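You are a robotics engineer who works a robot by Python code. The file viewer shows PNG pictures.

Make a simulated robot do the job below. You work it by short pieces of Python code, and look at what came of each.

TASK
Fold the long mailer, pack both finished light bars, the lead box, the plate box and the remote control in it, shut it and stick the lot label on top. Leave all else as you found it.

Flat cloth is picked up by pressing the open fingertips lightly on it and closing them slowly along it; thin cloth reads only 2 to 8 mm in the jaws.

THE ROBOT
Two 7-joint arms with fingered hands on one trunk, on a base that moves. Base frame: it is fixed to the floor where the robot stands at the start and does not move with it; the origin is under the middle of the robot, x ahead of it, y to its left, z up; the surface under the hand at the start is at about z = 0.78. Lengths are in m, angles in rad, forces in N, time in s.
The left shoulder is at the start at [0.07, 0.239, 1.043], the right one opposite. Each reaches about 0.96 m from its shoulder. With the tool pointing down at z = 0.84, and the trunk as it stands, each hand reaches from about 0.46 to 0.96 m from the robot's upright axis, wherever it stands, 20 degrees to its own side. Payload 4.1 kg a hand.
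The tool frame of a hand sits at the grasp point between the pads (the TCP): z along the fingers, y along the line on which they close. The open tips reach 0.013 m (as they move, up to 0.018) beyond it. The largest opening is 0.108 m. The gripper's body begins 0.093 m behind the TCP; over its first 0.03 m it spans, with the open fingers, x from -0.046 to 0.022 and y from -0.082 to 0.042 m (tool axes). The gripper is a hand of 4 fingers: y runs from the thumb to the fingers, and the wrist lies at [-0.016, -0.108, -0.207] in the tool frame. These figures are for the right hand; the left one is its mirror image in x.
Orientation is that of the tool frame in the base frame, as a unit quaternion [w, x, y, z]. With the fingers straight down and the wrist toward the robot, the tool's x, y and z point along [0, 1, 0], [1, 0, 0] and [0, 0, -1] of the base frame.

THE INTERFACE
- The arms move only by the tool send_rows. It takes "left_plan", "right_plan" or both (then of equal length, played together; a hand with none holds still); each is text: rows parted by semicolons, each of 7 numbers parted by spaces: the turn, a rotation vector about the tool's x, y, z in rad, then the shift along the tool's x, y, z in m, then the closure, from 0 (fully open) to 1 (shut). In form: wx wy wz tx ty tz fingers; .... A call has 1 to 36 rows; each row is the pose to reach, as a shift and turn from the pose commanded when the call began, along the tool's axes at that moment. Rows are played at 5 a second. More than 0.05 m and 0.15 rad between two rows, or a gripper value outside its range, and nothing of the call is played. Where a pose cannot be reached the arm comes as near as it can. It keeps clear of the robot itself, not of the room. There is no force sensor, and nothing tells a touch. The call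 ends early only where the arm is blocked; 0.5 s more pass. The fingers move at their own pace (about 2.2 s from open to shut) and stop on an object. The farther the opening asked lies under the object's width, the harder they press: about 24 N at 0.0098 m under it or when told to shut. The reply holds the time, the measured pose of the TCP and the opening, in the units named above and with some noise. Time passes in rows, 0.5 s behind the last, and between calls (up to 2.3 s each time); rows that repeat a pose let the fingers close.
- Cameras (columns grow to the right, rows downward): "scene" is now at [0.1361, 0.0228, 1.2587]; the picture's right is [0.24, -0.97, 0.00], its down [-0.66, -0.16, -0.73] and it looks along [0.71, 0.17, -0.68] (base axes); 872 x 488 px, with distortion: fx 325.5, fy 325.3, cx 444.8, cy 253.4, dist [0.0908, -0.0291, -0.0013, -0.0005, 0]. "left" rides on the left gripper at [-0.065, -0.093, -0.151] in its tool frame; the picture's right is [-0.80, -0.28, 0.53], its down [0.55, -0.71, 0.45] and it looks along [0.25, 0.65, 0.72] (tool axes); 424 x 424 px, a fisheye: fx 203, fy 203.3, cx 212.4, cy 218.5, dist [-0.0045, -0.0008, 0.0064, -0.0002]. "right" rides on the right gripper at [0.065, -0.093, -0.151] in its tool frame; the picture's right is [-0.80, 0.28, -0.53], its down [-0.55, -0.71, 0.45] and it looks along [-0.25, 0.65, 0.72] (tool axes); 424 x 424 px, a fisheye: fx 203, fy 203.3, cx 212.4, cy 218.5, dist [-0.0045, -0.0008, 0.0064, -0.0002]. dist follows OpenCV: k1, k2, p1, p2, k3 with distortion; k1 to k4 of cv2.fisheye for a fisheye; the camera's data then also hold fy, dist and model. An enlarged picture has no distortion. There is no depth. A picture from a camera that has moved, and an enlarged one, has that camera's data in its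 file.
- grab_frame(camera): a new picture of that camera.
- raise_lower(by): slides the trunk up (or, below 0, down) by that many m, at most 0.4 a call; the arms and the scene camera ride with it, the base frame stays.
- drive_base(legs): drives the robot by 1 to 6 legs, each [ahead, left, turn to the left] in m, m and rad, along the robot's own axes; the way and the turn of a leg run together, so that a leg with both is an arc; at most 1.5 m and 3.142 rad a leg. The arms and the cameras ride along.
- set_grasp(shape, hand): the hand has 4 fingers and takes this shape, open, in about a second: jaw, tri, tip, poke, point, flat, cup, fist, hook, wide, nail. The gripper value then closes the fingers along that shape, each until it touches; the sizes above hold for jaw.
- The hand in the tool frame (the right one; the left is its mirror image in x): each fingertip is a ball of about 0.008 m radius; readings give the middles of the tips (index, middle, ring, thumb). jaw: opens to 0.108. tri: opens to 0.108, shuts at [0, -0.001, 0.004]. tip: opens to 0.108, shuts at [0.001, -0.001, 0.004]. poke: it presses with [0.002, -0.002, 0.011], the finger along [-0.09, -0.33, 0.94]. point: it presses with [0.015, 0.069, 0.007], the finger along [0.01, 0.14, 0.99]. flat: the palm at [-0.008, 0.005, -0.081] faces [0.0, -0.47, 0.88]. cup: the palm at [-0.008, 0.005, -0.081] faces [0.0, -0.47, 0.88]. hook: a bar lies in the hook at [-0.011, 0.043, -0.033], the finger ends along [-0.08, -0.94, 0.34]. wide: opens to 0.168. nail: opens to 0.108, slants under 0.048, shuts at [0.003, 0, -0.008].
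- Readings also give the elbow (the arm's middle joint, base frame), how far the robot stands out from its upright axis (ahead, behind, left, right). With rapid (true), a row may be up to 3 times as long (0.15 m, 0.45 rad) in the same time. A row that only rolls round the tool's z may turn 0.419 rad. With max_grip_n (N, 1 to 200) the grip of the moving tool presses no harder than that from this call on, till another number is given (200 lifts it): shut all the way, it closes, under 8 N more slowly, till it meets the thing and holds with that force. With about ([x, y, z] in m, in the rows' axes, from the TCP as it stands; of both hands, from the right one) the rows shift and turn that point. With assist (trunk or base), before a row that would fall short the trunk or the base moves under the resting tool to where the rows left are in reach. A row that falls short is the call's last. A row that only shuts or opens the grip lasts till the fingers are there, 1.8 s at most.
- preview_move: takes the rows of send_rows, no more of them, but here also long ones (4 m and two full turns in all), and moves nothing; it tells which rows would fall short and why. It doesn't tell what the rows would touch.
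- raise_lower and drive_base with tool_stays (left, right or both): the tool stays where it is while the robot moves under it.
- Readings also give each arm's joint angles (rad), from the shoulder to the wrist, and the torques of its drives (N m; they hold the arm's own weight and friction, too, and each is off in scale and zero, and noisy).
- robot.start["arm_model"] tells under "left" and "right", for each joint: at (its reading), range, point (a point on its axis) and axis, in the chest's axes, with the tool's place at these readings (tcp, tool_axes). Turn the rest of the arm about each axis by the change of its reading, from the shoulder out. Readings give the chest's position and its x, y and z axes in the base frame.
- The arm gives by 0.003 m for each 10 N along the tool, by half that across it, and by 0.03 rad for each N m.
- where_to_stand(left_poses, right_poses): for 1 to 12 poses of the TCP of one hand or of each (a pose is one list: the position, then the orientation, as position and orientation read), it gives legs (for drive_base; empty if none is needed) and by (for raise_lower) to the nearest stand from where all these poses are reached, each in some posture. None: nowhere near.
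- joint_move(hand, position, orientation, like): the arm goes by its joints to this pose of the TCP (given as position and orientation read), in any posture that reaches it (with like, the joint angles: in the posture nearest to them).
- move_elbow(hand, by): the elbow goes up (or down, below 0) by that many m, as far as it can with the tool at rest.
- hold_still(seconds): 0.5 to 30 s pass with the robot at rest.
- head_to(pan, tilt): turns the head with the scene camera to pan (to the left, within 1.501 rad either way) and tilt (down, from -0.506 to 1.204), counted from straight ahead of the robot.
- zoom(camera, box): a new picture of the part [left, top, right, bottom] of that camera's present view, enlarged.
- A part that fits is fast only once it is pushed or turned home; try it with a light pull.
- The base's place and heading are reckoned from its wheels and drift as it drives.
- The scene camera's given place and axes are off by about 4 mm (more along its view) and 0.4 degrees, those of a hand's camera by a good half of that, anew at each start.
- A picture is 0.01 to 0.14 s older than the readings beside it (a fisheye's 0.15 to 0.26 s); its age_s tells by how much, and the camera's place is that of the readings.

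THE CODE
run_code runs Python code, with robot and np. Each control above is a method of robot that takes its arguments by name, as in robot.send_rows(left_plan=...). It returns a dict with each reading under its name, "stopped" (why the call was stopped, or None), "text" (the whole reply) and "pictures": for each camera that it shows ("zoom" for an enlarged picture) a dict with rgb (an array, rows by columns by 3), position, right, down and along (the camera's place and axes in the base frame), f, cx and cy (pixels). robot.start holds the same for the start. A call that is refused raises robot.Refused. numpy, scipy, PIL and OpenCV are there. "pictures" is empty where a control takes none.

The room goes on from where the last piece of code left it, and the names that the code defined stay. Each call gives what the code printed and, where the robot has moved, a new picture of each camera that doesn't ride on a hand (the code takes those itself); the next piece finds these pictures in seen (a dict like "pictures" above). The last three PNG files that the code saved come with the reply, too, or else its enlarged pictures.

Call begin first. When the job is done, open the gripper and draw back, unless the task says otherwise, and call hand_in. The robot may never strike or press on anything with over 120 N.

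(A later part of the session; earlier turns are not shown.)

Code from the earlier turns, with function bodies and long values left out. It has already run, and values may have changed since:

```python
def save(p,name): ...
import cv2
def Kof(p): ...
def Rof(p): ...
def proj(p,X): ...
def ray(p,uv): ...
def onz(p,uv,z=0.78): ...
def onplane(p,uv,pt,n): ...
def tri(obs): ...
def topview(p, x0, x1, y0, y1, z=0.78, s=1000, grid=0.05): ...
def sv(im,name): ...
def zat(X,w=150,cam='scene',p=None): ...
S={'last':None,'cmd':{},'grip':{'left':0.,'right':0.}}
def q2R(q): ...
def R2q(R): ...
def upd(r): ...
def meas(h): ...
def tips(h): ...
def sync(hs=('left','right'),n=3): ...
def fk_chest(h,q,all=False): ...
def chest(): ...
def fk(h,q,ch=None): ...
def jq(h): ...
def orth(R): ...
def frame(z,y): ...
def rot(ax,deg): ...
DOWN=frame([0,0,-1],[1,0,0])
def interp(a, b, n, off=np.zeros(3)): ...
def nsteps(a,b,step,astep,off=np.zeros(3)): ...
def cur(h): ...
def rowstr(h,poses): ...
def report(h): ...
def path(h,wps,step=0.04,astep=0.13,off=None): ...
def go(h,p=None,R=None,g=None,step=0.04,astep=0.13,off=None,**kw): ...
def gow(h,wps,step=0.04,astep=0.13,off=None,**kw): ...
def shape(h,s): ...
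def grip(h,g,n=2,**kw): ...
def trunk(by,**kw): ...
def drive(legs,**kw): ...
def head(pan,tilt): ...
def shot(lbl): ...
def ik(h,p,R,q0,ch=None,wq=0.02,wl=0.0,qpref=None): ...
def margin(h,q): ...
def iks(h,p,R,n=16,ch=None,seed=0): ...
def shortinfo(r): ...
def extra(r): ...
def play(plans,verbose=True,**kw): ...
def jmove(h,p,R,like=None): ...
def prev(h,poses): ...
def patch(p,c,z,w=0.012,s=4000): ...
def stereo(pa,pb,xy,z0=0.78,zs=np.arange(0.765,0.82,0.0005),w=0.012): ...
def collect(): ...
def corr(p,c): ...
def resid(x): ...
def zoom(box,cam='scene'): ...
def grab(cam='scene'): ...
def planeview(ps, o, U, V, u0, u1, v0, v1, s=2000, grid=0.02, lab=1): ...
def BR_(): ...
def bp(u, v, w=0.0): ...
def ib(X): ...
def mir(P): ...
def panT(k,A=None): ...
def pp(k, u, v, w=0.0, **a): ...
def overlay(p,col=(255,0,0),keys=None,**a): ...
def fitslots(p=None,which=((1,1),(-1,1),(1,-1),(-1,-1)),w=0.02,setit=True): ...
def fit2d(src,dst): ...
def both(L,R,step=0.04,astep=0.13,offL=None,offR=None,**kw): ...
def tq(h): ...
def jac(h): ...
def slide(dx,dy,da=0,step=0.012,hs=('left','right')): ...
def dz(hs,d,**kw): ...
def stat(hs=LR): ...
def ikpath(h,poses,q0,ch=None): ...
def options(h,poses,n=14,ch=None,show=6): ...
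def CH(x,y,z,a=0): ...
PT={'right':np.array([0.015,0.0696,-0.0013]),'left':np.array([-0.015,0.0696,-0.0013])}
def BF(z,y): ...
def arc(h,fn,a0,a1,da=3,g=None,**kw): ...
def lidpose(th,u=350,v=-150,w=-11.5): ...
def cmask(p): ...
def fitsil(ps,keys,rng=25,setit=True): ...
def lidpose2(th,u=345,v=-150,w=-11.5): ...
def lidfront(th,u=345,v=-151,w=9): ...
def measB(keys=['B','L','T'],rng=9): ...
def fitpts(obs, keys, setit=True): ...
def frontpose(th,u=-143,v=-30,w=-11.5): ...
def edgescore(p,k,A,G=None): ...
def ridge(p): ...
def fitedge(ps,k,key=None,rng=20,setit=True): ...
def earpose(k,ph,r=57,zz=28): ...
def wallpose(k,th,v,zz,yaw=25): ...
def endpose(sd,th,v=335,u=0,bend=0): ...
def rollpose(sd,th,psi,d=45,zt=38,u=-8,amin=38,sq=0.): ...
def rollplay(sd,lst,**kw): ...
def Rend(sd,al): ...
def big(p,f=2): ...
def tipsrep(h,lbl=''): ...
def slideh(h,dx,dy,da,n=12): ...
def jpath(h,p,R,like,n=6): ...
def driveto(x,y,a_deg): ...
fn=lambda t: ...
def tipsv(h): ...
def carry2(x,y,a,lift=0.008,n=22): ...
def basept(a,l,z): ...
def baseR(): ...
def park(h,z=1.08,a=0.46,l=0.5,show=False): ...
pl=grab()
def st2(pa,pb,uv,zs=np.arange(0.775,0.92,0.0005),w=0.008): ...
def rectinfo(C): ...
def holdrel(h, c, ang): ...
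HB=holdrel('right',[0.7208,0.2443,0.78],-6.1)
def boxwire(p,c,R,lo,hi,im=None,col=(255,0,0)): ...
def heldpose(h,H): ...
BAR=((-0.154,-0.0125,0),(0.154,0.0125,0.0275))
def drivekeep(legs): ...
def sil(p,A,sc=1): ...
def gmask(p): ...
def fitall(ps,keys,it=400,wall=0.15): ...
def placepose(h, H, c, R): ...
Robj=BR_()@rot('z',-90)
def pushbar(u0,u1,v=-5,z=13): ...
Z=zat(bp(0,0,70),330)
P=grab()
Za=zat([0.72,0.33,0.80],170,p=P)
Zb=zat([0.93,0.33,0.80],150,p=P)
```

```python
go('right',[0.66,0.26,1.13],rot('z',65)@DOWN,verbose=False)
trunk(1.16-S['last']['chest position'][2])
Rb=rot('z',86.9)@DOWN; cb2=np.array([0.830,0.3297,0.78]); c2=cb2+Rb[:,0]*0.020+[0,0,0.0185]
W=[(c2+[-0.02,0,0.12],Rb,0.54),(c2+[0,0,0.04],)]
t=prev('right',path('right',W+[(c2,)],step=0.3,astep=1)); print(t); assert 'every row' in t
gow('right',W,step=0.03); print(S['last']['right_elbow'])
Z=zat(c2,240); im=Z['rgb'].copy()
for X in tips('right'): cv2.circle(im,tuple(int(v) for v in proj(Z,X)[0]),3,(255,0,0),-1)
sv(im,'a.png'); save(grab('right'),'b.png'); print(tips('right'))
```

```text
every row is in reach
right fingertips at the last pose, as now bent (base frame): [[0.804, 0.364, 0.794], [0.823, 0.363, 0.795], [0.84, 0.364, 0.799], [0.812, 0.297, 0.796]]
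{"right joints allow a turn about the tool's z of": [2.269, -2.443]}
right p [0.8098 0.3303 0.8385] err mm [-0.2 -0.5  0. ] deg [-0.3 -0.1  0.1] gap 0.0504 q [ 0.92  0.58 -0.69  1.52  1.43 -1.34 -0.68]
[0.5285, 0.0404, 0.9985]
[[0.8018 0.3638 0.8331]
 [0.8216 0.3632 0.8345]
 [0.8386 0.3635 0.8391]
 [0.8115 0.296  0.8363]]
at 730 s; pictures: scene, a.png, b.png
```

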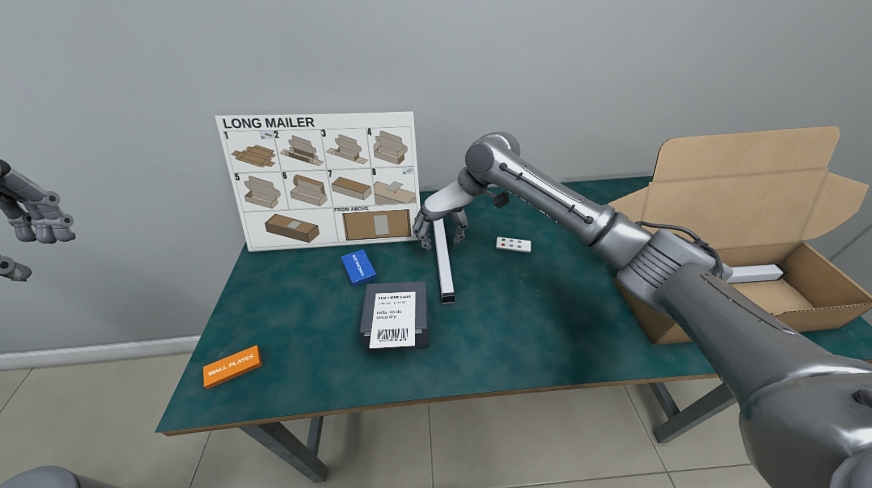

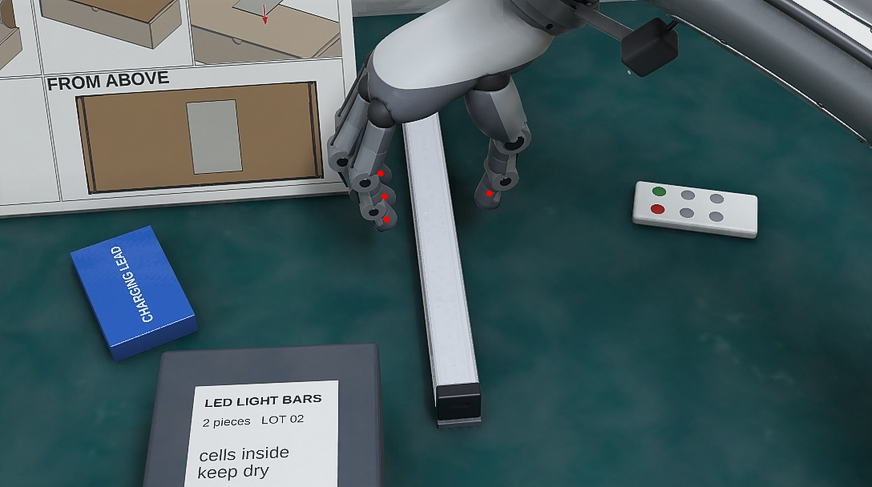

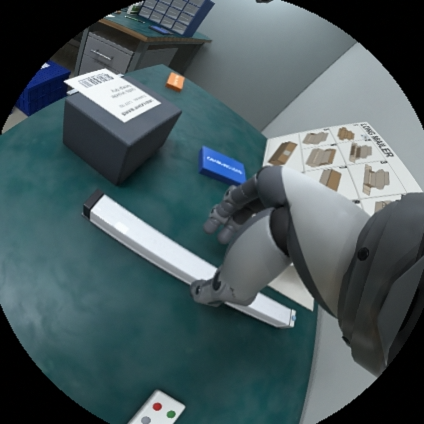

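```python
go('right',c2,step=0.012,verbose=False)
grip('right',1.0,n=3,max_grip_n=18)
HB2=holdrel('right',cb2,-3.1)
go('right',S['cmd']['right'][0]+[0,0,0.02],step=0.006,verbose=False)
go('right',S['cmd']['right'][0]+[-0.02,-0.025,0.05],step=0.015,verbose=False)
go('right',S['cmd']['right'][0]+[-0.02,-0.02,0.075],step=0.02)
Z=zat(meas('right')[0],380); sv(boxwire(Z,*heldpose('right',HB2),*BAR),'a.png')
assert S['last']['right_finger_gap']>0.015
drive([[-0.24,0,0]])
trunk(0.06)
go('right',basept(0.66,-0.19,0.95),rot('z',-2.6)@DOWN,astep=0.09)
driveto(-0.11,0.0,0)
head(-0.2,0.75)
Z=zat(bp(0,0,90),430); fitall(Z,['x','y','a'],wall=0.5); sv(boxwire(Z,*heldpose('right',HB2),*BAR,im=overlay(Z),col=(0,0,255)),'b.png')
```

```text
{"right joints allow a turn about the tool's z of": [2.793, -1.396]}
right p [0.8102 0.3306 0.7981] err mm [ 0.2 -0.2 -0.4] deg [-0.3 -0.2  0.1] gap 0.0192 q [ 0.88  0.56 -0.71  1.47  1.4  -1.3  -0.74]
{"right joints allow a turn about the tool's z of": [3.142, -2.618]}
right p [0.7712 0.2863 0.9432] err mm [ 1.2  0.5 -0.3] deg [-0.2 -0.2  0. ] gap 0.0187 q [ 0.94  0.75 -0.56  1.77  1.56 -1.47 -0.52]
[-0.1091, 0.4195, 0.003]
{"right joints allow a turn about the tool's z of": [0.524, -4.014]}
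right p [0.5512 0.2333 0.9519] err mm [-0.3  1.8  1.9] deg [ 0.1 -0.2  0.2] gap 0.019 q [ 0.7   0.65 -0.65  2.01  0.46 -1.66  0.99]
[-0.109, -0.0026, -0.005]
{'x': 0.5981, 'y': -0.2182, 'a': -2.7}
at 751 s; pictures: scene, a.png, b.png
```

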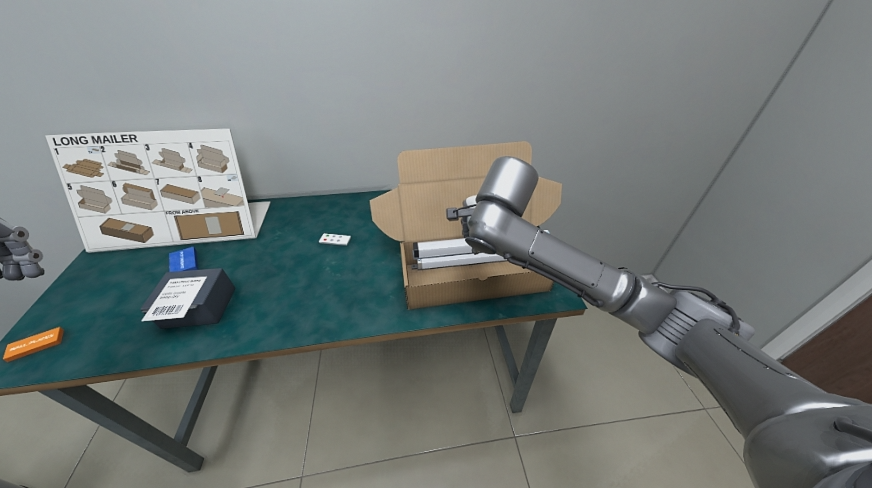

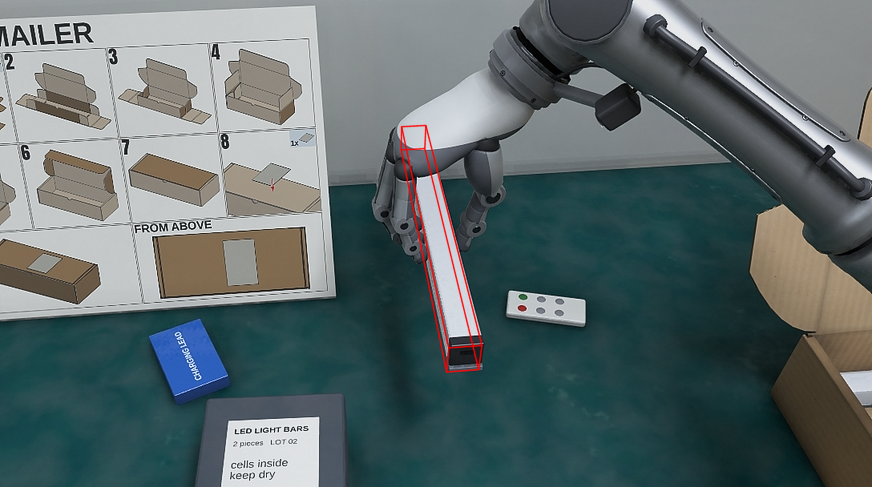

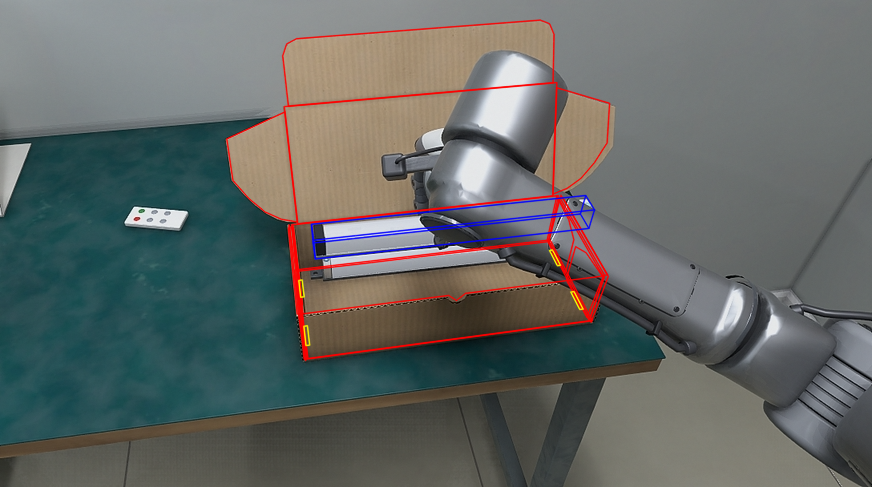

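```python
Robj=BR_()@rot('z',-90)
go('right',*placepose('right',HB2,bp(-2,6,105),Robj),step=0.02,verbose=False)
print(ib(heldpose('right',HB2)[0]))
go('right',*placepose('right',HB2,bp(-2,6,65),Robj),step=0.012,verbose=False)
print(ib(heldpose('right',HB2)[0])); sv(big(grab('right')),'a.png')
go('right',*placepose('right',HB2,bp(-2,6,10),Robj),step=0.015,verbose=False)
go('right',*placepose('right',HB2,bp(-2,6,0.0),Robj),step=0.004)
print(ib(heldpose('right',HB2)[0]))
grip('right',0.67,n=3,verbose=False)
go('right',S['cmd']['right'][0]+[0,0,0.11],step=0.02,verbose=False)
go('right',bp(-60,-60,170),verbose=False)
sv(big(grab('right')),'b.png')
shape('right','point')
def pushbar(u0,u1,v=-5,z=13):
    Ry=lambda y:BR_()@rot('z',y)@DOWN
    y0=np.interp(u0,[-30,40],[72,45]); y1=np.interp(u1,[-30,40],[72,45])
    gow('right',[(bp(u0,v,130),Ry(y0)),(bp(u0,v,45),)],off=PT['right'],verbose=False)
    go('right',bp(u0,v,z),off=PT['right'],step=0.01,verbose=False); print(ib(tips('right'))[0])
    go('right',bp(u1,v,z),Ry(y1),off=PT['right'],step=0.004,verbose=False); print(ib(tips('right'))[0])
    gow('right',[(bp(u1-8,v,z),),(bp(u1-12,v,120),),(bp(-60,-80,150),Ry(20))],off=PT['right'],step=0.025,verbose=False)
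pushbar(-29,14.5,v=6,z=15)
go('right',basept(0.56,-0.48,1.05),DOWN,verbose=False)
Z=zat(bp(0,0,70),300); fitall(Z,['x','y','a'],wall=0.5); sv(boxwire(Z,bp(35,6,0),Robj,*BAR,col=(0,0,255)),'c.png')
```

```text
[  0.0572   6.8017 104.5497]
[-1.3853  5.5332 65.1497]
{"right joints allow a turn about the tool's z of": [2.094, -2.094]}
right p [ 0.5981 -0.192   0.8025] err mm [1.  0.4 1.4] deg [0.2 0.2 0. ] gap 0.0179 q [ 0.62  0.55 -0.77  1.62  0.31 -1.27  0.95]
[-1.1276  6.4462  1.3497]
[-28.5094   3.1429  13.2   ]
[13.5757  4.6026 13.0585]
{'x': 0.5969, 'y': -0.2175, 'a': -3.1}
at 774 s; pictures: scene, a.png, b.png, c.png
```

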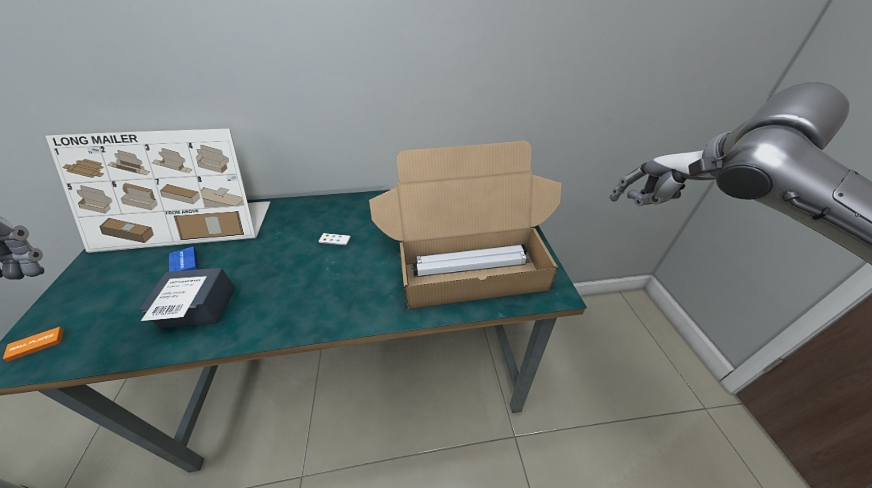

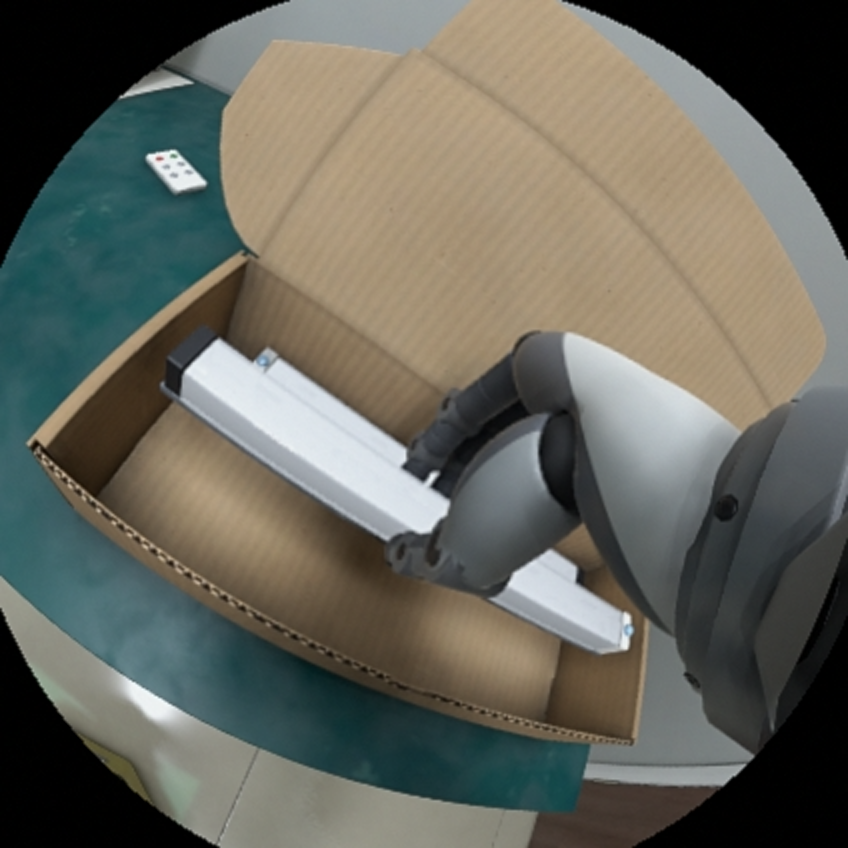

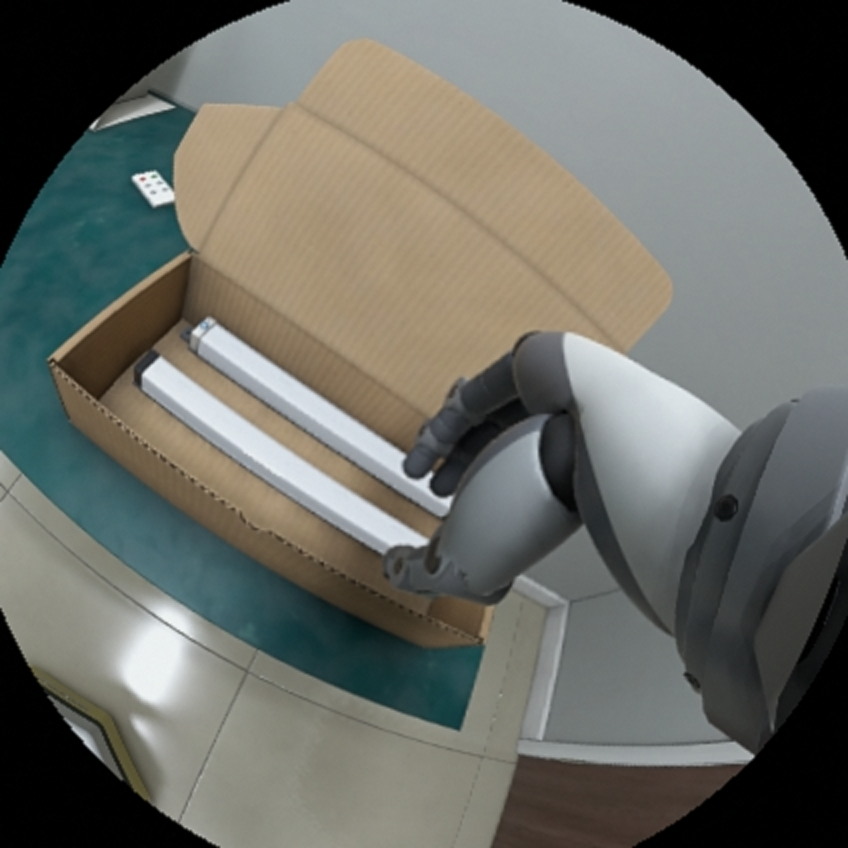

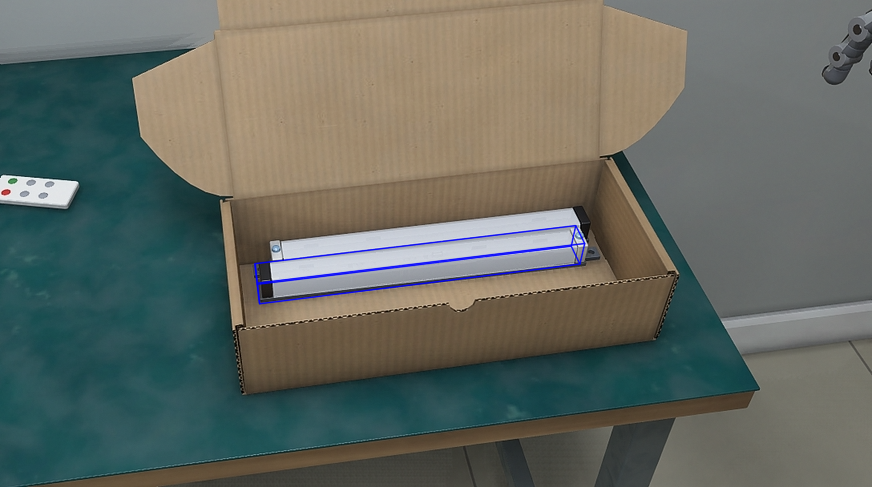

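```python
shape('right','jaw')
go('right',basept(0.46,-0.46,1.16),DOWN,0.3,verbose=False)
go('left',basept(0.48,0.45,1.16),DOWN,verbose=False)
driveto(-0.02,0.33,0); driveto(0.10,0.33,0)
head(0.25,0.8); P=grab()
Zc=zat([0.78,0.53,0.80],170,p=P)
def colorrect(p,c,z,sel,w=0.08,s=3000):
    im=planeview(p,[c[0],c[1],z],[1,0,0],[0,1,0],-w,w,-w,w,s=s,grid=0); m=sel(im.astype(int)).astype(np.uint8)
    return im,m
sv(planeview([Zc,P],[0,0,0.797],[1,0,0],[0,1,0],0.70,0.92,0.44,0.64,s=3500,grid=0.02),'a.png'); save(Zc,'b.png')
```

```text
[-0.015, 0.3314, -0.013]
[0.1002, 0.3322, -0.001]
at 785 s; pictures: scene, a.png, b.png
```

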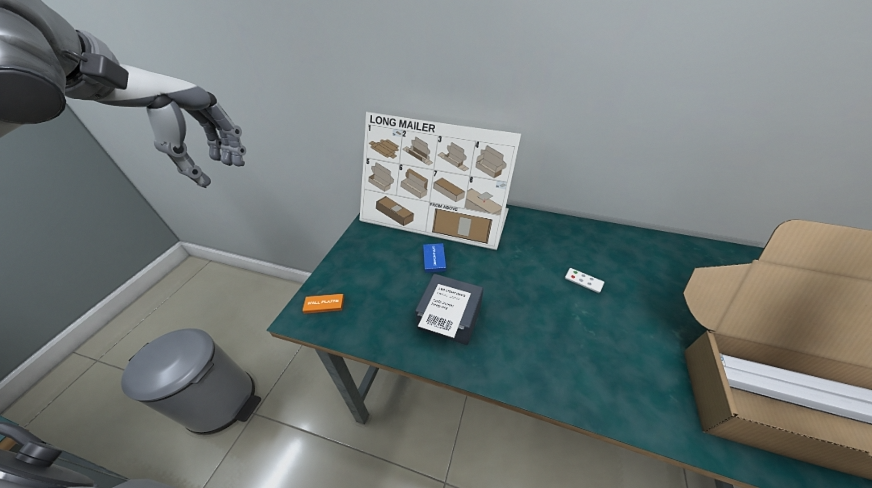

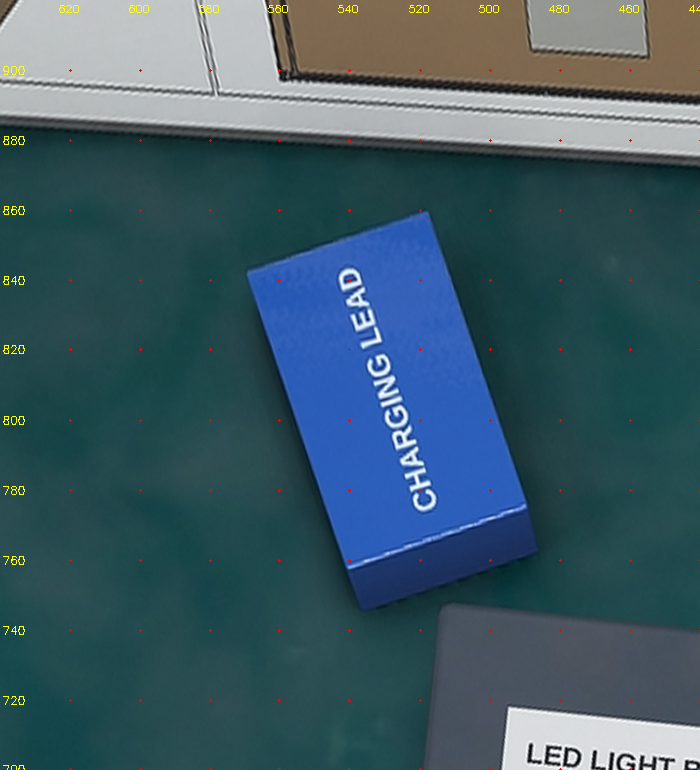

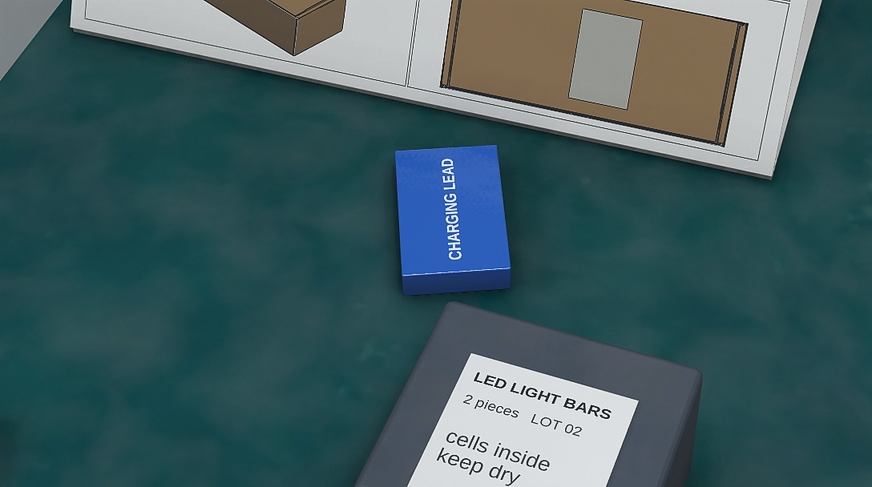

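```python
cl=np.array([0.8089,0.5293,0.78]); Rl_=rot('z',-71.4)@DOWN; c=cl-Rl_[:,0]*0.007+[0,0,0.015]
W=[([0.68,0.62,1.03],rot('z',-55)@DOWN,0.3),(c+[-0.01,0,0.13],Rl_),(c+[0,0,0.035],)]
t=prev('left',path('left',W+[(c,)],step=0.3,astep=1)); print(t); assert 'every row' in t
gow('left',W,step=0.03)
Z=zat(c,220); save(Z,'a.png'); print(tips('left'))
go('left',c,step=0.01)
grip('left',1.0,n=3,max_grip_n=10)
HL=holdrel('left',cl,18.6)
LEAD=((-0.045,-0.0275,0),(0.045,0.0275,0.017))
go('left',S['cmd']['left'][0]+[0,0,0.02],step=0.007,verbose=False)
go('left',S['cmd']['left'][0]+[-0.01,0,0.12],step=0.025)
Z=zat(meas('left')[0],220); sv(boxwire(Z,*heldpose('left',HL),*LEAD),'b.png')
```

```text
every row is in reach
left fingertips at the last pose, as now bent (base frame): [[0.804, 0.498, 0.792], [0.821, 0.504, 0.793], [0.838, 0.509, 0.797], [0.796, 0.556, 0.794]]
{"left joints allow a turn about the tool's z of": [1.047, -3.491]}
left p [0.804  0.5281 0.8303] err mm [1.7 1.  0.3] deg [ 0.2 -0.1  0.3] gap 0.0742 q [ 0.78  0.66 -0.64  1.42  1.35 -1.2  -0.68]
[[0.8106 0.4826 0.8263]
 [0.8263 0.4885 0.8262]
 [0.8446 0.4931 0.8304]
 [0.7942 0.5721 0.8266]]
{"left joints allow a turn about the tool's z of": [0.873, -3.316]}
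left p [0.8044 0.5253 0.8066] err mm [ 2.1 -1.8 11.6] deg [-1.6 -0.8  0. ] gap 0.074 q [ 0.76  0.63 -0.63  1.35  1.37 -1.16 -0.76]
{"left joints allow a turn about the tool's z of": [0.873, -3.316]}
left p [0.8059 0.5212 0.8062] err mm [ 3.6 -5.9 11.2] deg [-1.7 -0.7 -0.2] gap 0.0343 q [ 0.77  0.62 -0.63  1.35  1.37 -1.16 -0.76]
{"left joints allow a turn about the tool's z of": [2.443, -2.094]}
left p [0.7902 0.5289 0.937 ] err mm [-2.1  1.8  2. ] deg [ 0.1 -0.1  0. ] gap 0.0001 q [ 0.85  0.75 -0.57  1.6   1.42 -1.34 -0.52]
at 799 s; pictures: scene, a.png, b.png
```

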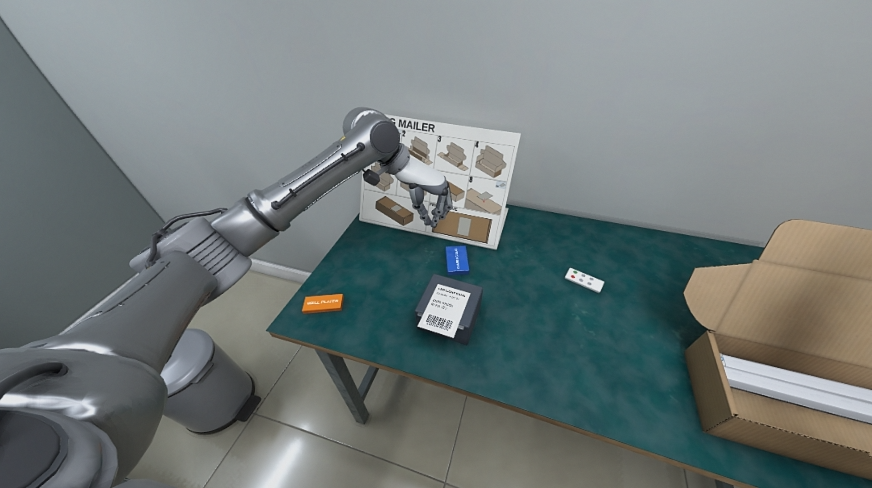

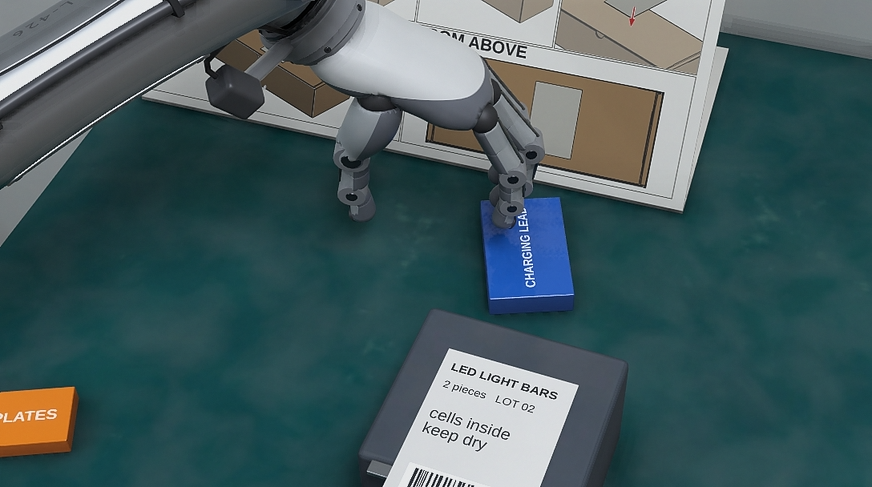

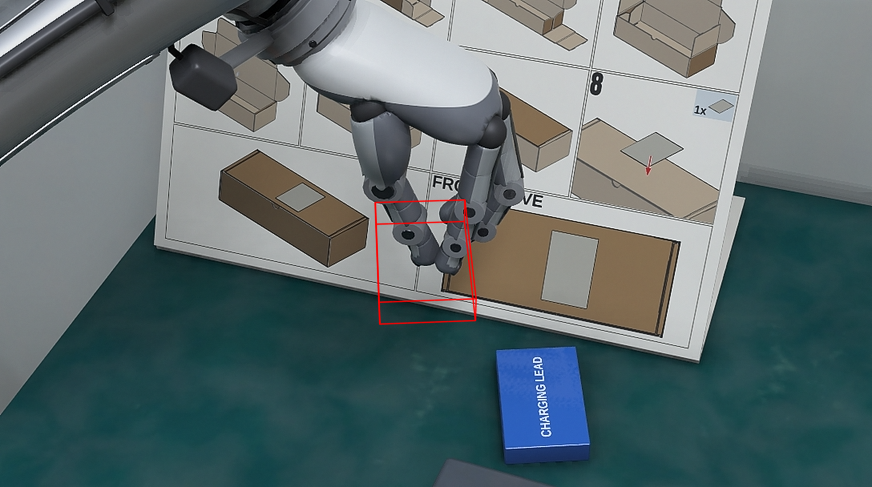

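```python
go('left',[0.70,0.66,1.02],None,0.3,verbose=False)
def findrect(c,z,sel,w=0.1,s=3000,name=None,zw=170):
    p=grab(); Z=zat([c[0],c[1],z],zw,p=p)
    im=planeview([Z,p],[c[0],c[1],z],[1,0,0],[0,1,0],-w,w,-w,w,s=s,grid=0); m=sel(im.astype(int)).astype(np.uint8)
    m=cv2.morphologyEx(m,cv2.MORPH_CLOSE,np.ones((9,9),np.uint8)); m=cv2.morphologyEx(m,cv2.MORPH_OPEN,np.ones((7,7),np.uint8))
    cs,_=cv2.findContours(m,cv2.RETR_EXTERNAL,cv2.CHAIN_APPROX_NONE); cn=max(cs,key=cv2.contourArea); bx=cv2.boxPoints(cv2.minAreaRect(cn))
    C=np.c_[c[0]+w-(bx[:,1]+.5)/s,c[1]+w-(bx[:,0]+.5)/s]; e1=C[1]-C[0]; e2=C[2]-C[1]
    if np.linalg.norm(e1)<np.linalg.norm(e2): e1,e2=e2,e1
    a=(np.degrees(np.arctan2(e1[1],e1[0]))+90)%180-90
    print('centre',C.mean(0),'size %.1f x %.1f'%(np.linalg.norm(e1)*1000,np.linalg.norm(e2)*1000),'angle %.1f'%a)
    if name: cv2.polylines(im,[bx.astype(np.int32)],True,(255,0,0),1); sv(im,name)
    return C.mean(0),a
BLUE=lambda im:(im[...,2]>135)&(im[...,2]-im[...,0]>70)
cxy,al=findrect([0.81,0.48],0.797,BLUE,name='a.png')
sv(topview(grab(),0.45,1.1,-0.1,0.9,z=0.79,s=1000),'b.png')
```

```text
centre [0.8136 0.4673] size 89.9 x 54.7 angle 17.5
at 801 s; pictures: scene, a.png, b.png
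```

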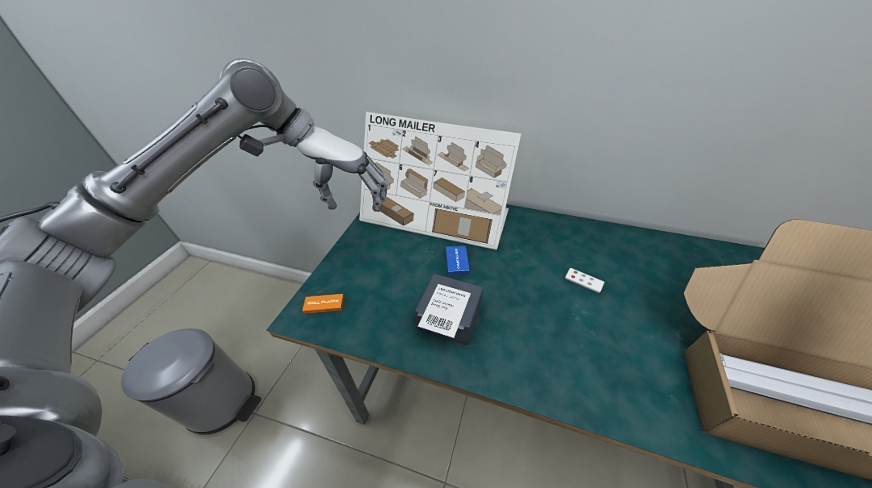

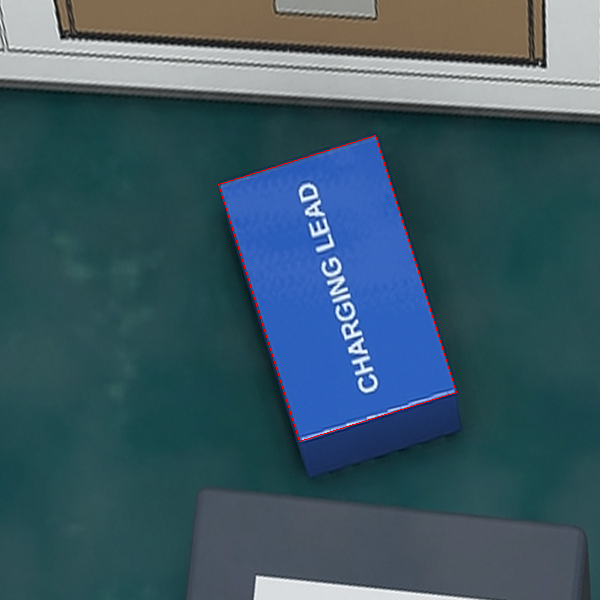

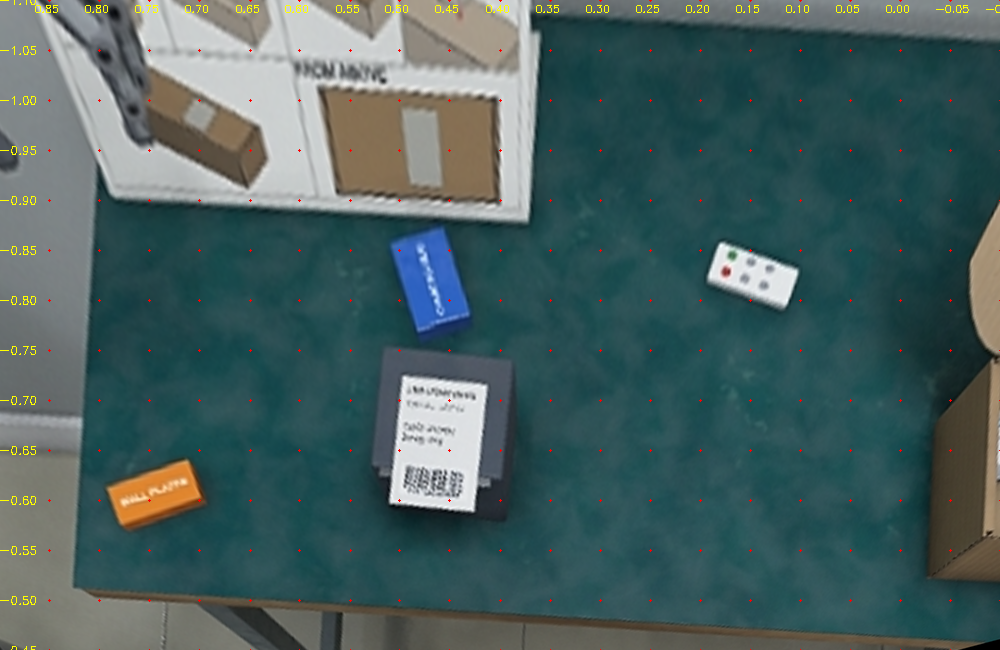

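```python
cl=np.r_[cxy,0.78]; Rl_=rot('z',al-90)@DOWN; c=cl-Rl_[:,0]*0.008+[0,0,0.015]
gow('left',[(c+[-0.01,0,0.13],Rl_,0.3),(c+[0,0,0.03],)],step=0.03)
upd(robot.hold_still(seconds=1.0))
Z=zat(c,220); sv(boxwire(Z,cl,rot('z',al),*LEAD),'a.png'); print(tips('left'))
```

```text
{"left joints allow a turn about the tool's z of": [0.873, -3.316]}
left p [0.8078 0.4659 0.8269] err mm [1.8 1.  1.9] deg [-0.   0.2  0.1] gap 0.0738 q [ 0.83  0.56 -0.69  1.39  1.3  -1.19 -0.62]
[[0.8127 0.4204 0.8236]
 [0.83   0.4267 0.8231]
 [0.8484 0.4296 0.8269]
 [0.7981 0.5115 0.8243]]
at 805 s; pictures: scene, a.png
```

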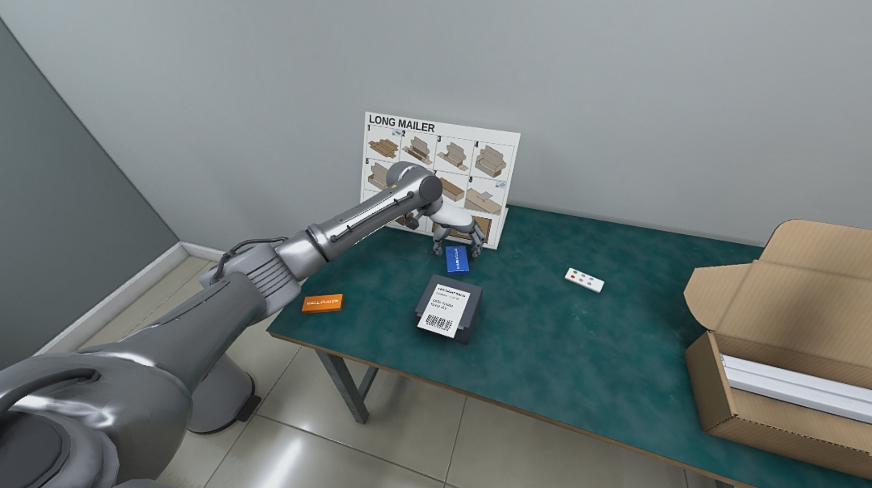

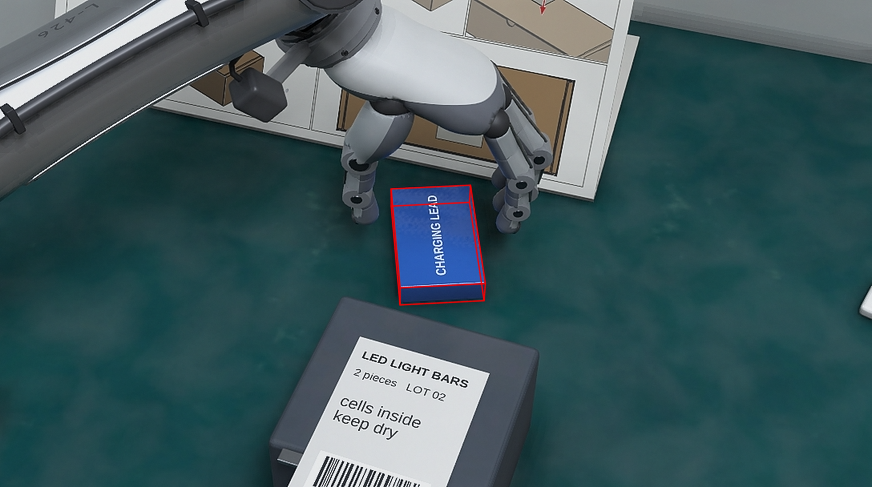

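```python
go('left',c-[0,0,0.001],step=0.01)
assert abs(meas('left')[0][2]-c[2])<0.005
grip('left',1.0,n=3,max_grip_n=10)
HL=holdrel('left',cl,al)
go('left',S['cmd']['left'][0]+[0,0,0.02],step=0.007,verbose=False)
go('left',S['cmd']['left'][0]+[-0.01,0,0.12],step=0.025)
assert S['last']['left_finger_gap']>0.045
Z=zat(meas('left')[0],220); sv(boxwire(Z,*heldpose('left',HL),*LEAD),'a.png')
stg=np.array([0.70,0.25,0.78]); Rs=rot('z',45)
gow('left',[placepose('left',HL,stg+[0,0,0.13],Rs),placepose('left',HL,stg+[0,0,0.012],Rs)],step=0.03,verbose=False)
go('left',*placepose('left',HL,stg,Rs),step=0.004)
grip('left',0.3,n=3,verbose=False)
gow('left',[(S['cmd']['left'][0]+[0,0,0.15],),(basept(0.5,0.40,1.1),DOWN)],verbose=False)
cxy,al=findrect(stg,0.797,BLUE,name='b.png')
```

```text
{"left joints allow a turn about the tool's z of": [0.873, -3.142]}
left p [0.8073 0.4659 0.7943] err mm [1.3 1.  0.3] deg [0.1 0.2 0.1] gap 0.0738 q [ 0.81  0.54 -0.7   1.33  1.29 -1.14 -0.68]
{"left joints allow a turn about the tool's z of": [0.873, -3.142]}
left p [0.8075 0.466  0.7936] err mm [ 1.5  1.1 -0.4] deg [0.1 0.2 0.1] gap 0.0503 q [ 0.81  0.54 -0.7   1.33  1.29 -1.14 -0.68]
{"left joints allow a turn about the tool's z of": [1.571, -2.094]}
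left p [0.7972 0.4651 0.9357] err mm [1.2 0.2 1.7] deg [0.2 0.1 0.1] gap 0.0493 q [ 0.9   0.65 -0.62  1.58  1.35 -1.33 -0.45]
{"left joints allow a turn about the tool's z of": [2.094, -1.396]}
left p [0.6958 0.2477 0.7951] err mm [0.7 1.7 1.5] deg [ 0.1 -0.2 -0.1] gap 0.0497 q [ 0.7   0.26 -1.    1.68  0.46 -1.18  0.48]
centre [0.6995 0.2535] size 89.6 x 54.7 angle 45.0
at 820 s; pictures: scene, a.png, b.png
```

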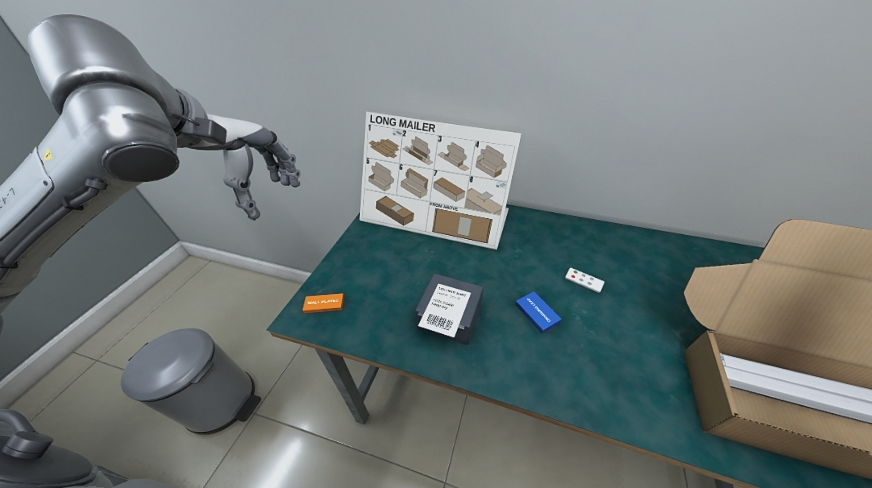

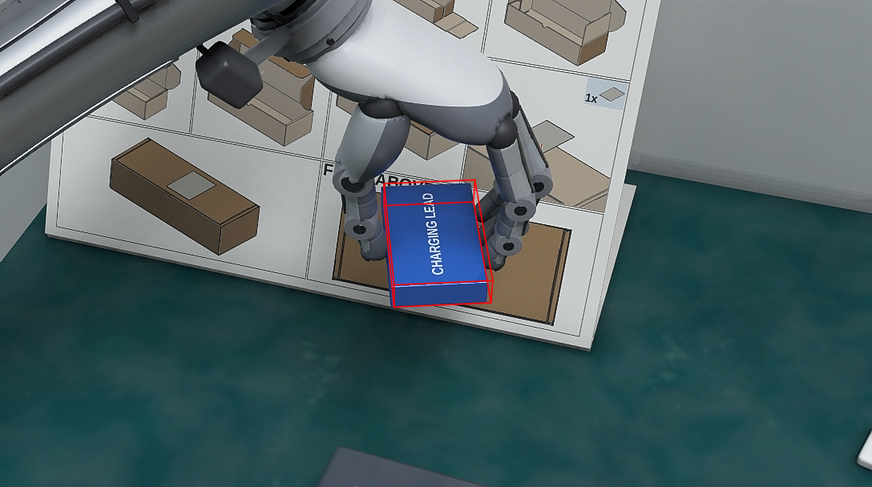

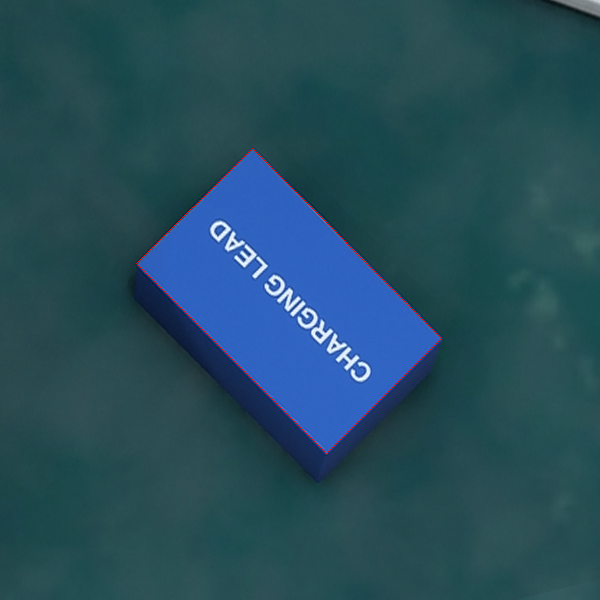

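```python
cl=np.r_[cxy,0.78]; Rr_=rot('z',al)@DOWN; c=cl+Rr_[:,0]*0.008+[0,0,0.0145]
W=[([0.60,0.12,1.08],rot('z',35)@DOWN,0.0),(c+[0,0,0.12],Rr_),(c+[0,0,0.03],)]
t=prev('right',path('right',W+[(c,)],step=0.3,astep=1)); print(t); assert 'every row' in t
gow('right',W,step=0.03)
upd(robot.hold_still(seconds=0.5))
Z=zat(c,240); sv(boxwire(Z,cl,rot('z',al),*LEAD),'a.png'); print((tips('right')-cl)@rot('z',al)); save(grab('right'),'b.png')
```

```text
every row is in reach
right fingertips at the last pose, as now bent (base frame): [[0.72, 0.297, 0.79], [0.734, 0.283, 0.79], [0.746, 0.272, 0.794], [0.666, 0.223, 0.791]]
{"right joints allow a turn about the tool's z of": [1.745, -3.491]}
right p [0.6939 0.2615 0.8261] err mm [0.1 2.3 1.6] deg [-0.3 -0.  -0. ] gap 0.1065 q [ 0.52  0.5  -0.72  1.95  0.61 -1.28  0.24]
[[ 0.0606  0.0174  0.0415]
 [ 0.0627 -0.0013  0.0413]
 [ 0.0643 -0.018   0.0449]
 [-0.0596  0.0016  0.0437]]
at 826 s; pictures: scene, a.png, b.png
```

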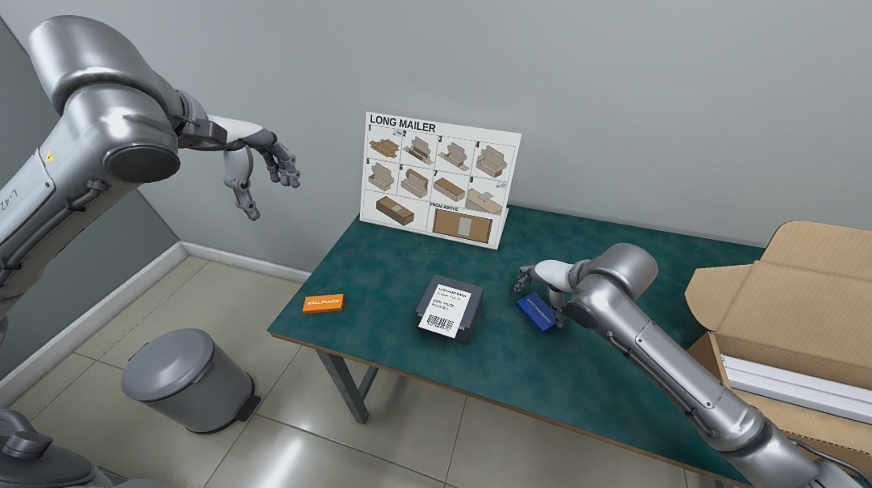

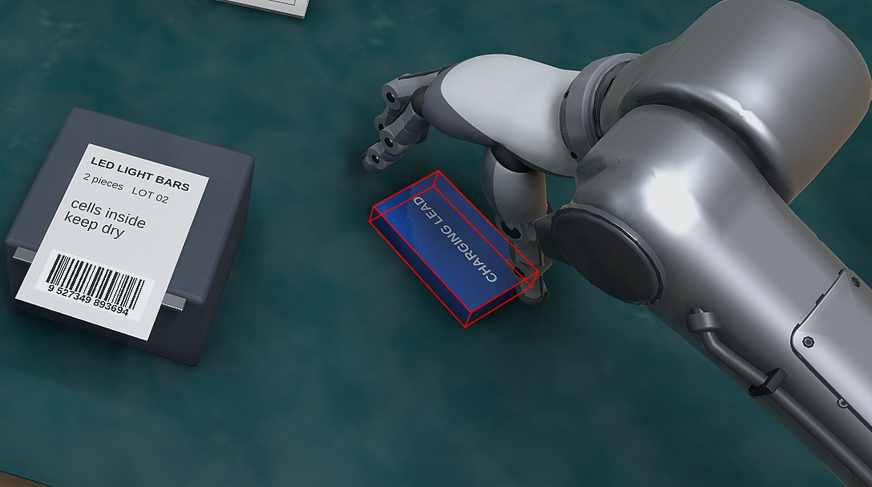

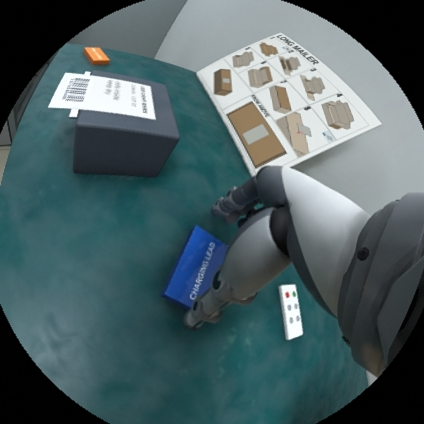

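```python
go('right',c-Rr_[:,1]*0.001-[0,0,0.001],step=0.01)
assert abs(meas('right')[0][2]-c[2])<0.005
grip('right',1.0,n=3,max_grip_n=10)
HL=holdrel('right',cl,al)
go('right',S['cmd']['right'][0]+[0,0,0.02],step=0.007,verbose=False)
go('right',S['cmd']['right'][0]+[0,0,0.13],rot('z',70)@DOWN,step=0.025)
assert S['last']['right_finger_gap']>0.08
drive([[-0.15,0,0]])
driveto(-0.05,-0.04,0)
head(-0.2,0.8)
Z=zat(bp(0,0,90),460); fitall(Z,['x','y','a'],wall=0.5); sv(boxwire(Z,*heldpose('right',HL),*LEAD,im=overlay(Z),col=(0,255,0)),'a.png')
```

```text
{"right joints allow a turn about the tool's z of": [1.92, -3.491]}
right p [0.6928 0.2586 0.7935] err mm [-0.3  0.2  0. ] deg [-0.3 -0.  -0. ] gap 0.1065 q [ 0.48  0.49 -0.74  1.9   0.58 -1.21  0.21]
{"right joints allow a turn about the tool's z of": [1.92, -3.491]}
right p [0.693  0.2581 0.7931] err mm [-0.1 -0.3 -0.4] deg [-0.2 -0.2 -0. ] gap 0.087 q [ 0.48  0.5  -0.74  1.9   0.58 -1.2   0.21]
{"right joints allow a turn about the tool's z of": [1.571, -3.142]}
right p [0.6924 0.2586 0.9434] err mm [-0.7  0.2 -0.1] deg [-0.  -0.2 -0.1] gap 0.0865 q [ 0.75  0.65 -0.63  2.01  1.15 -1.38 -0.08]
[-0.0533, 0.3346, 0.007]
[-0.051, -0.0434, 0.001]
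{'x': 0.5966, 'y': -0.2166, 'a': -2.9}
at 840 s; pictures: scene, a.png
```

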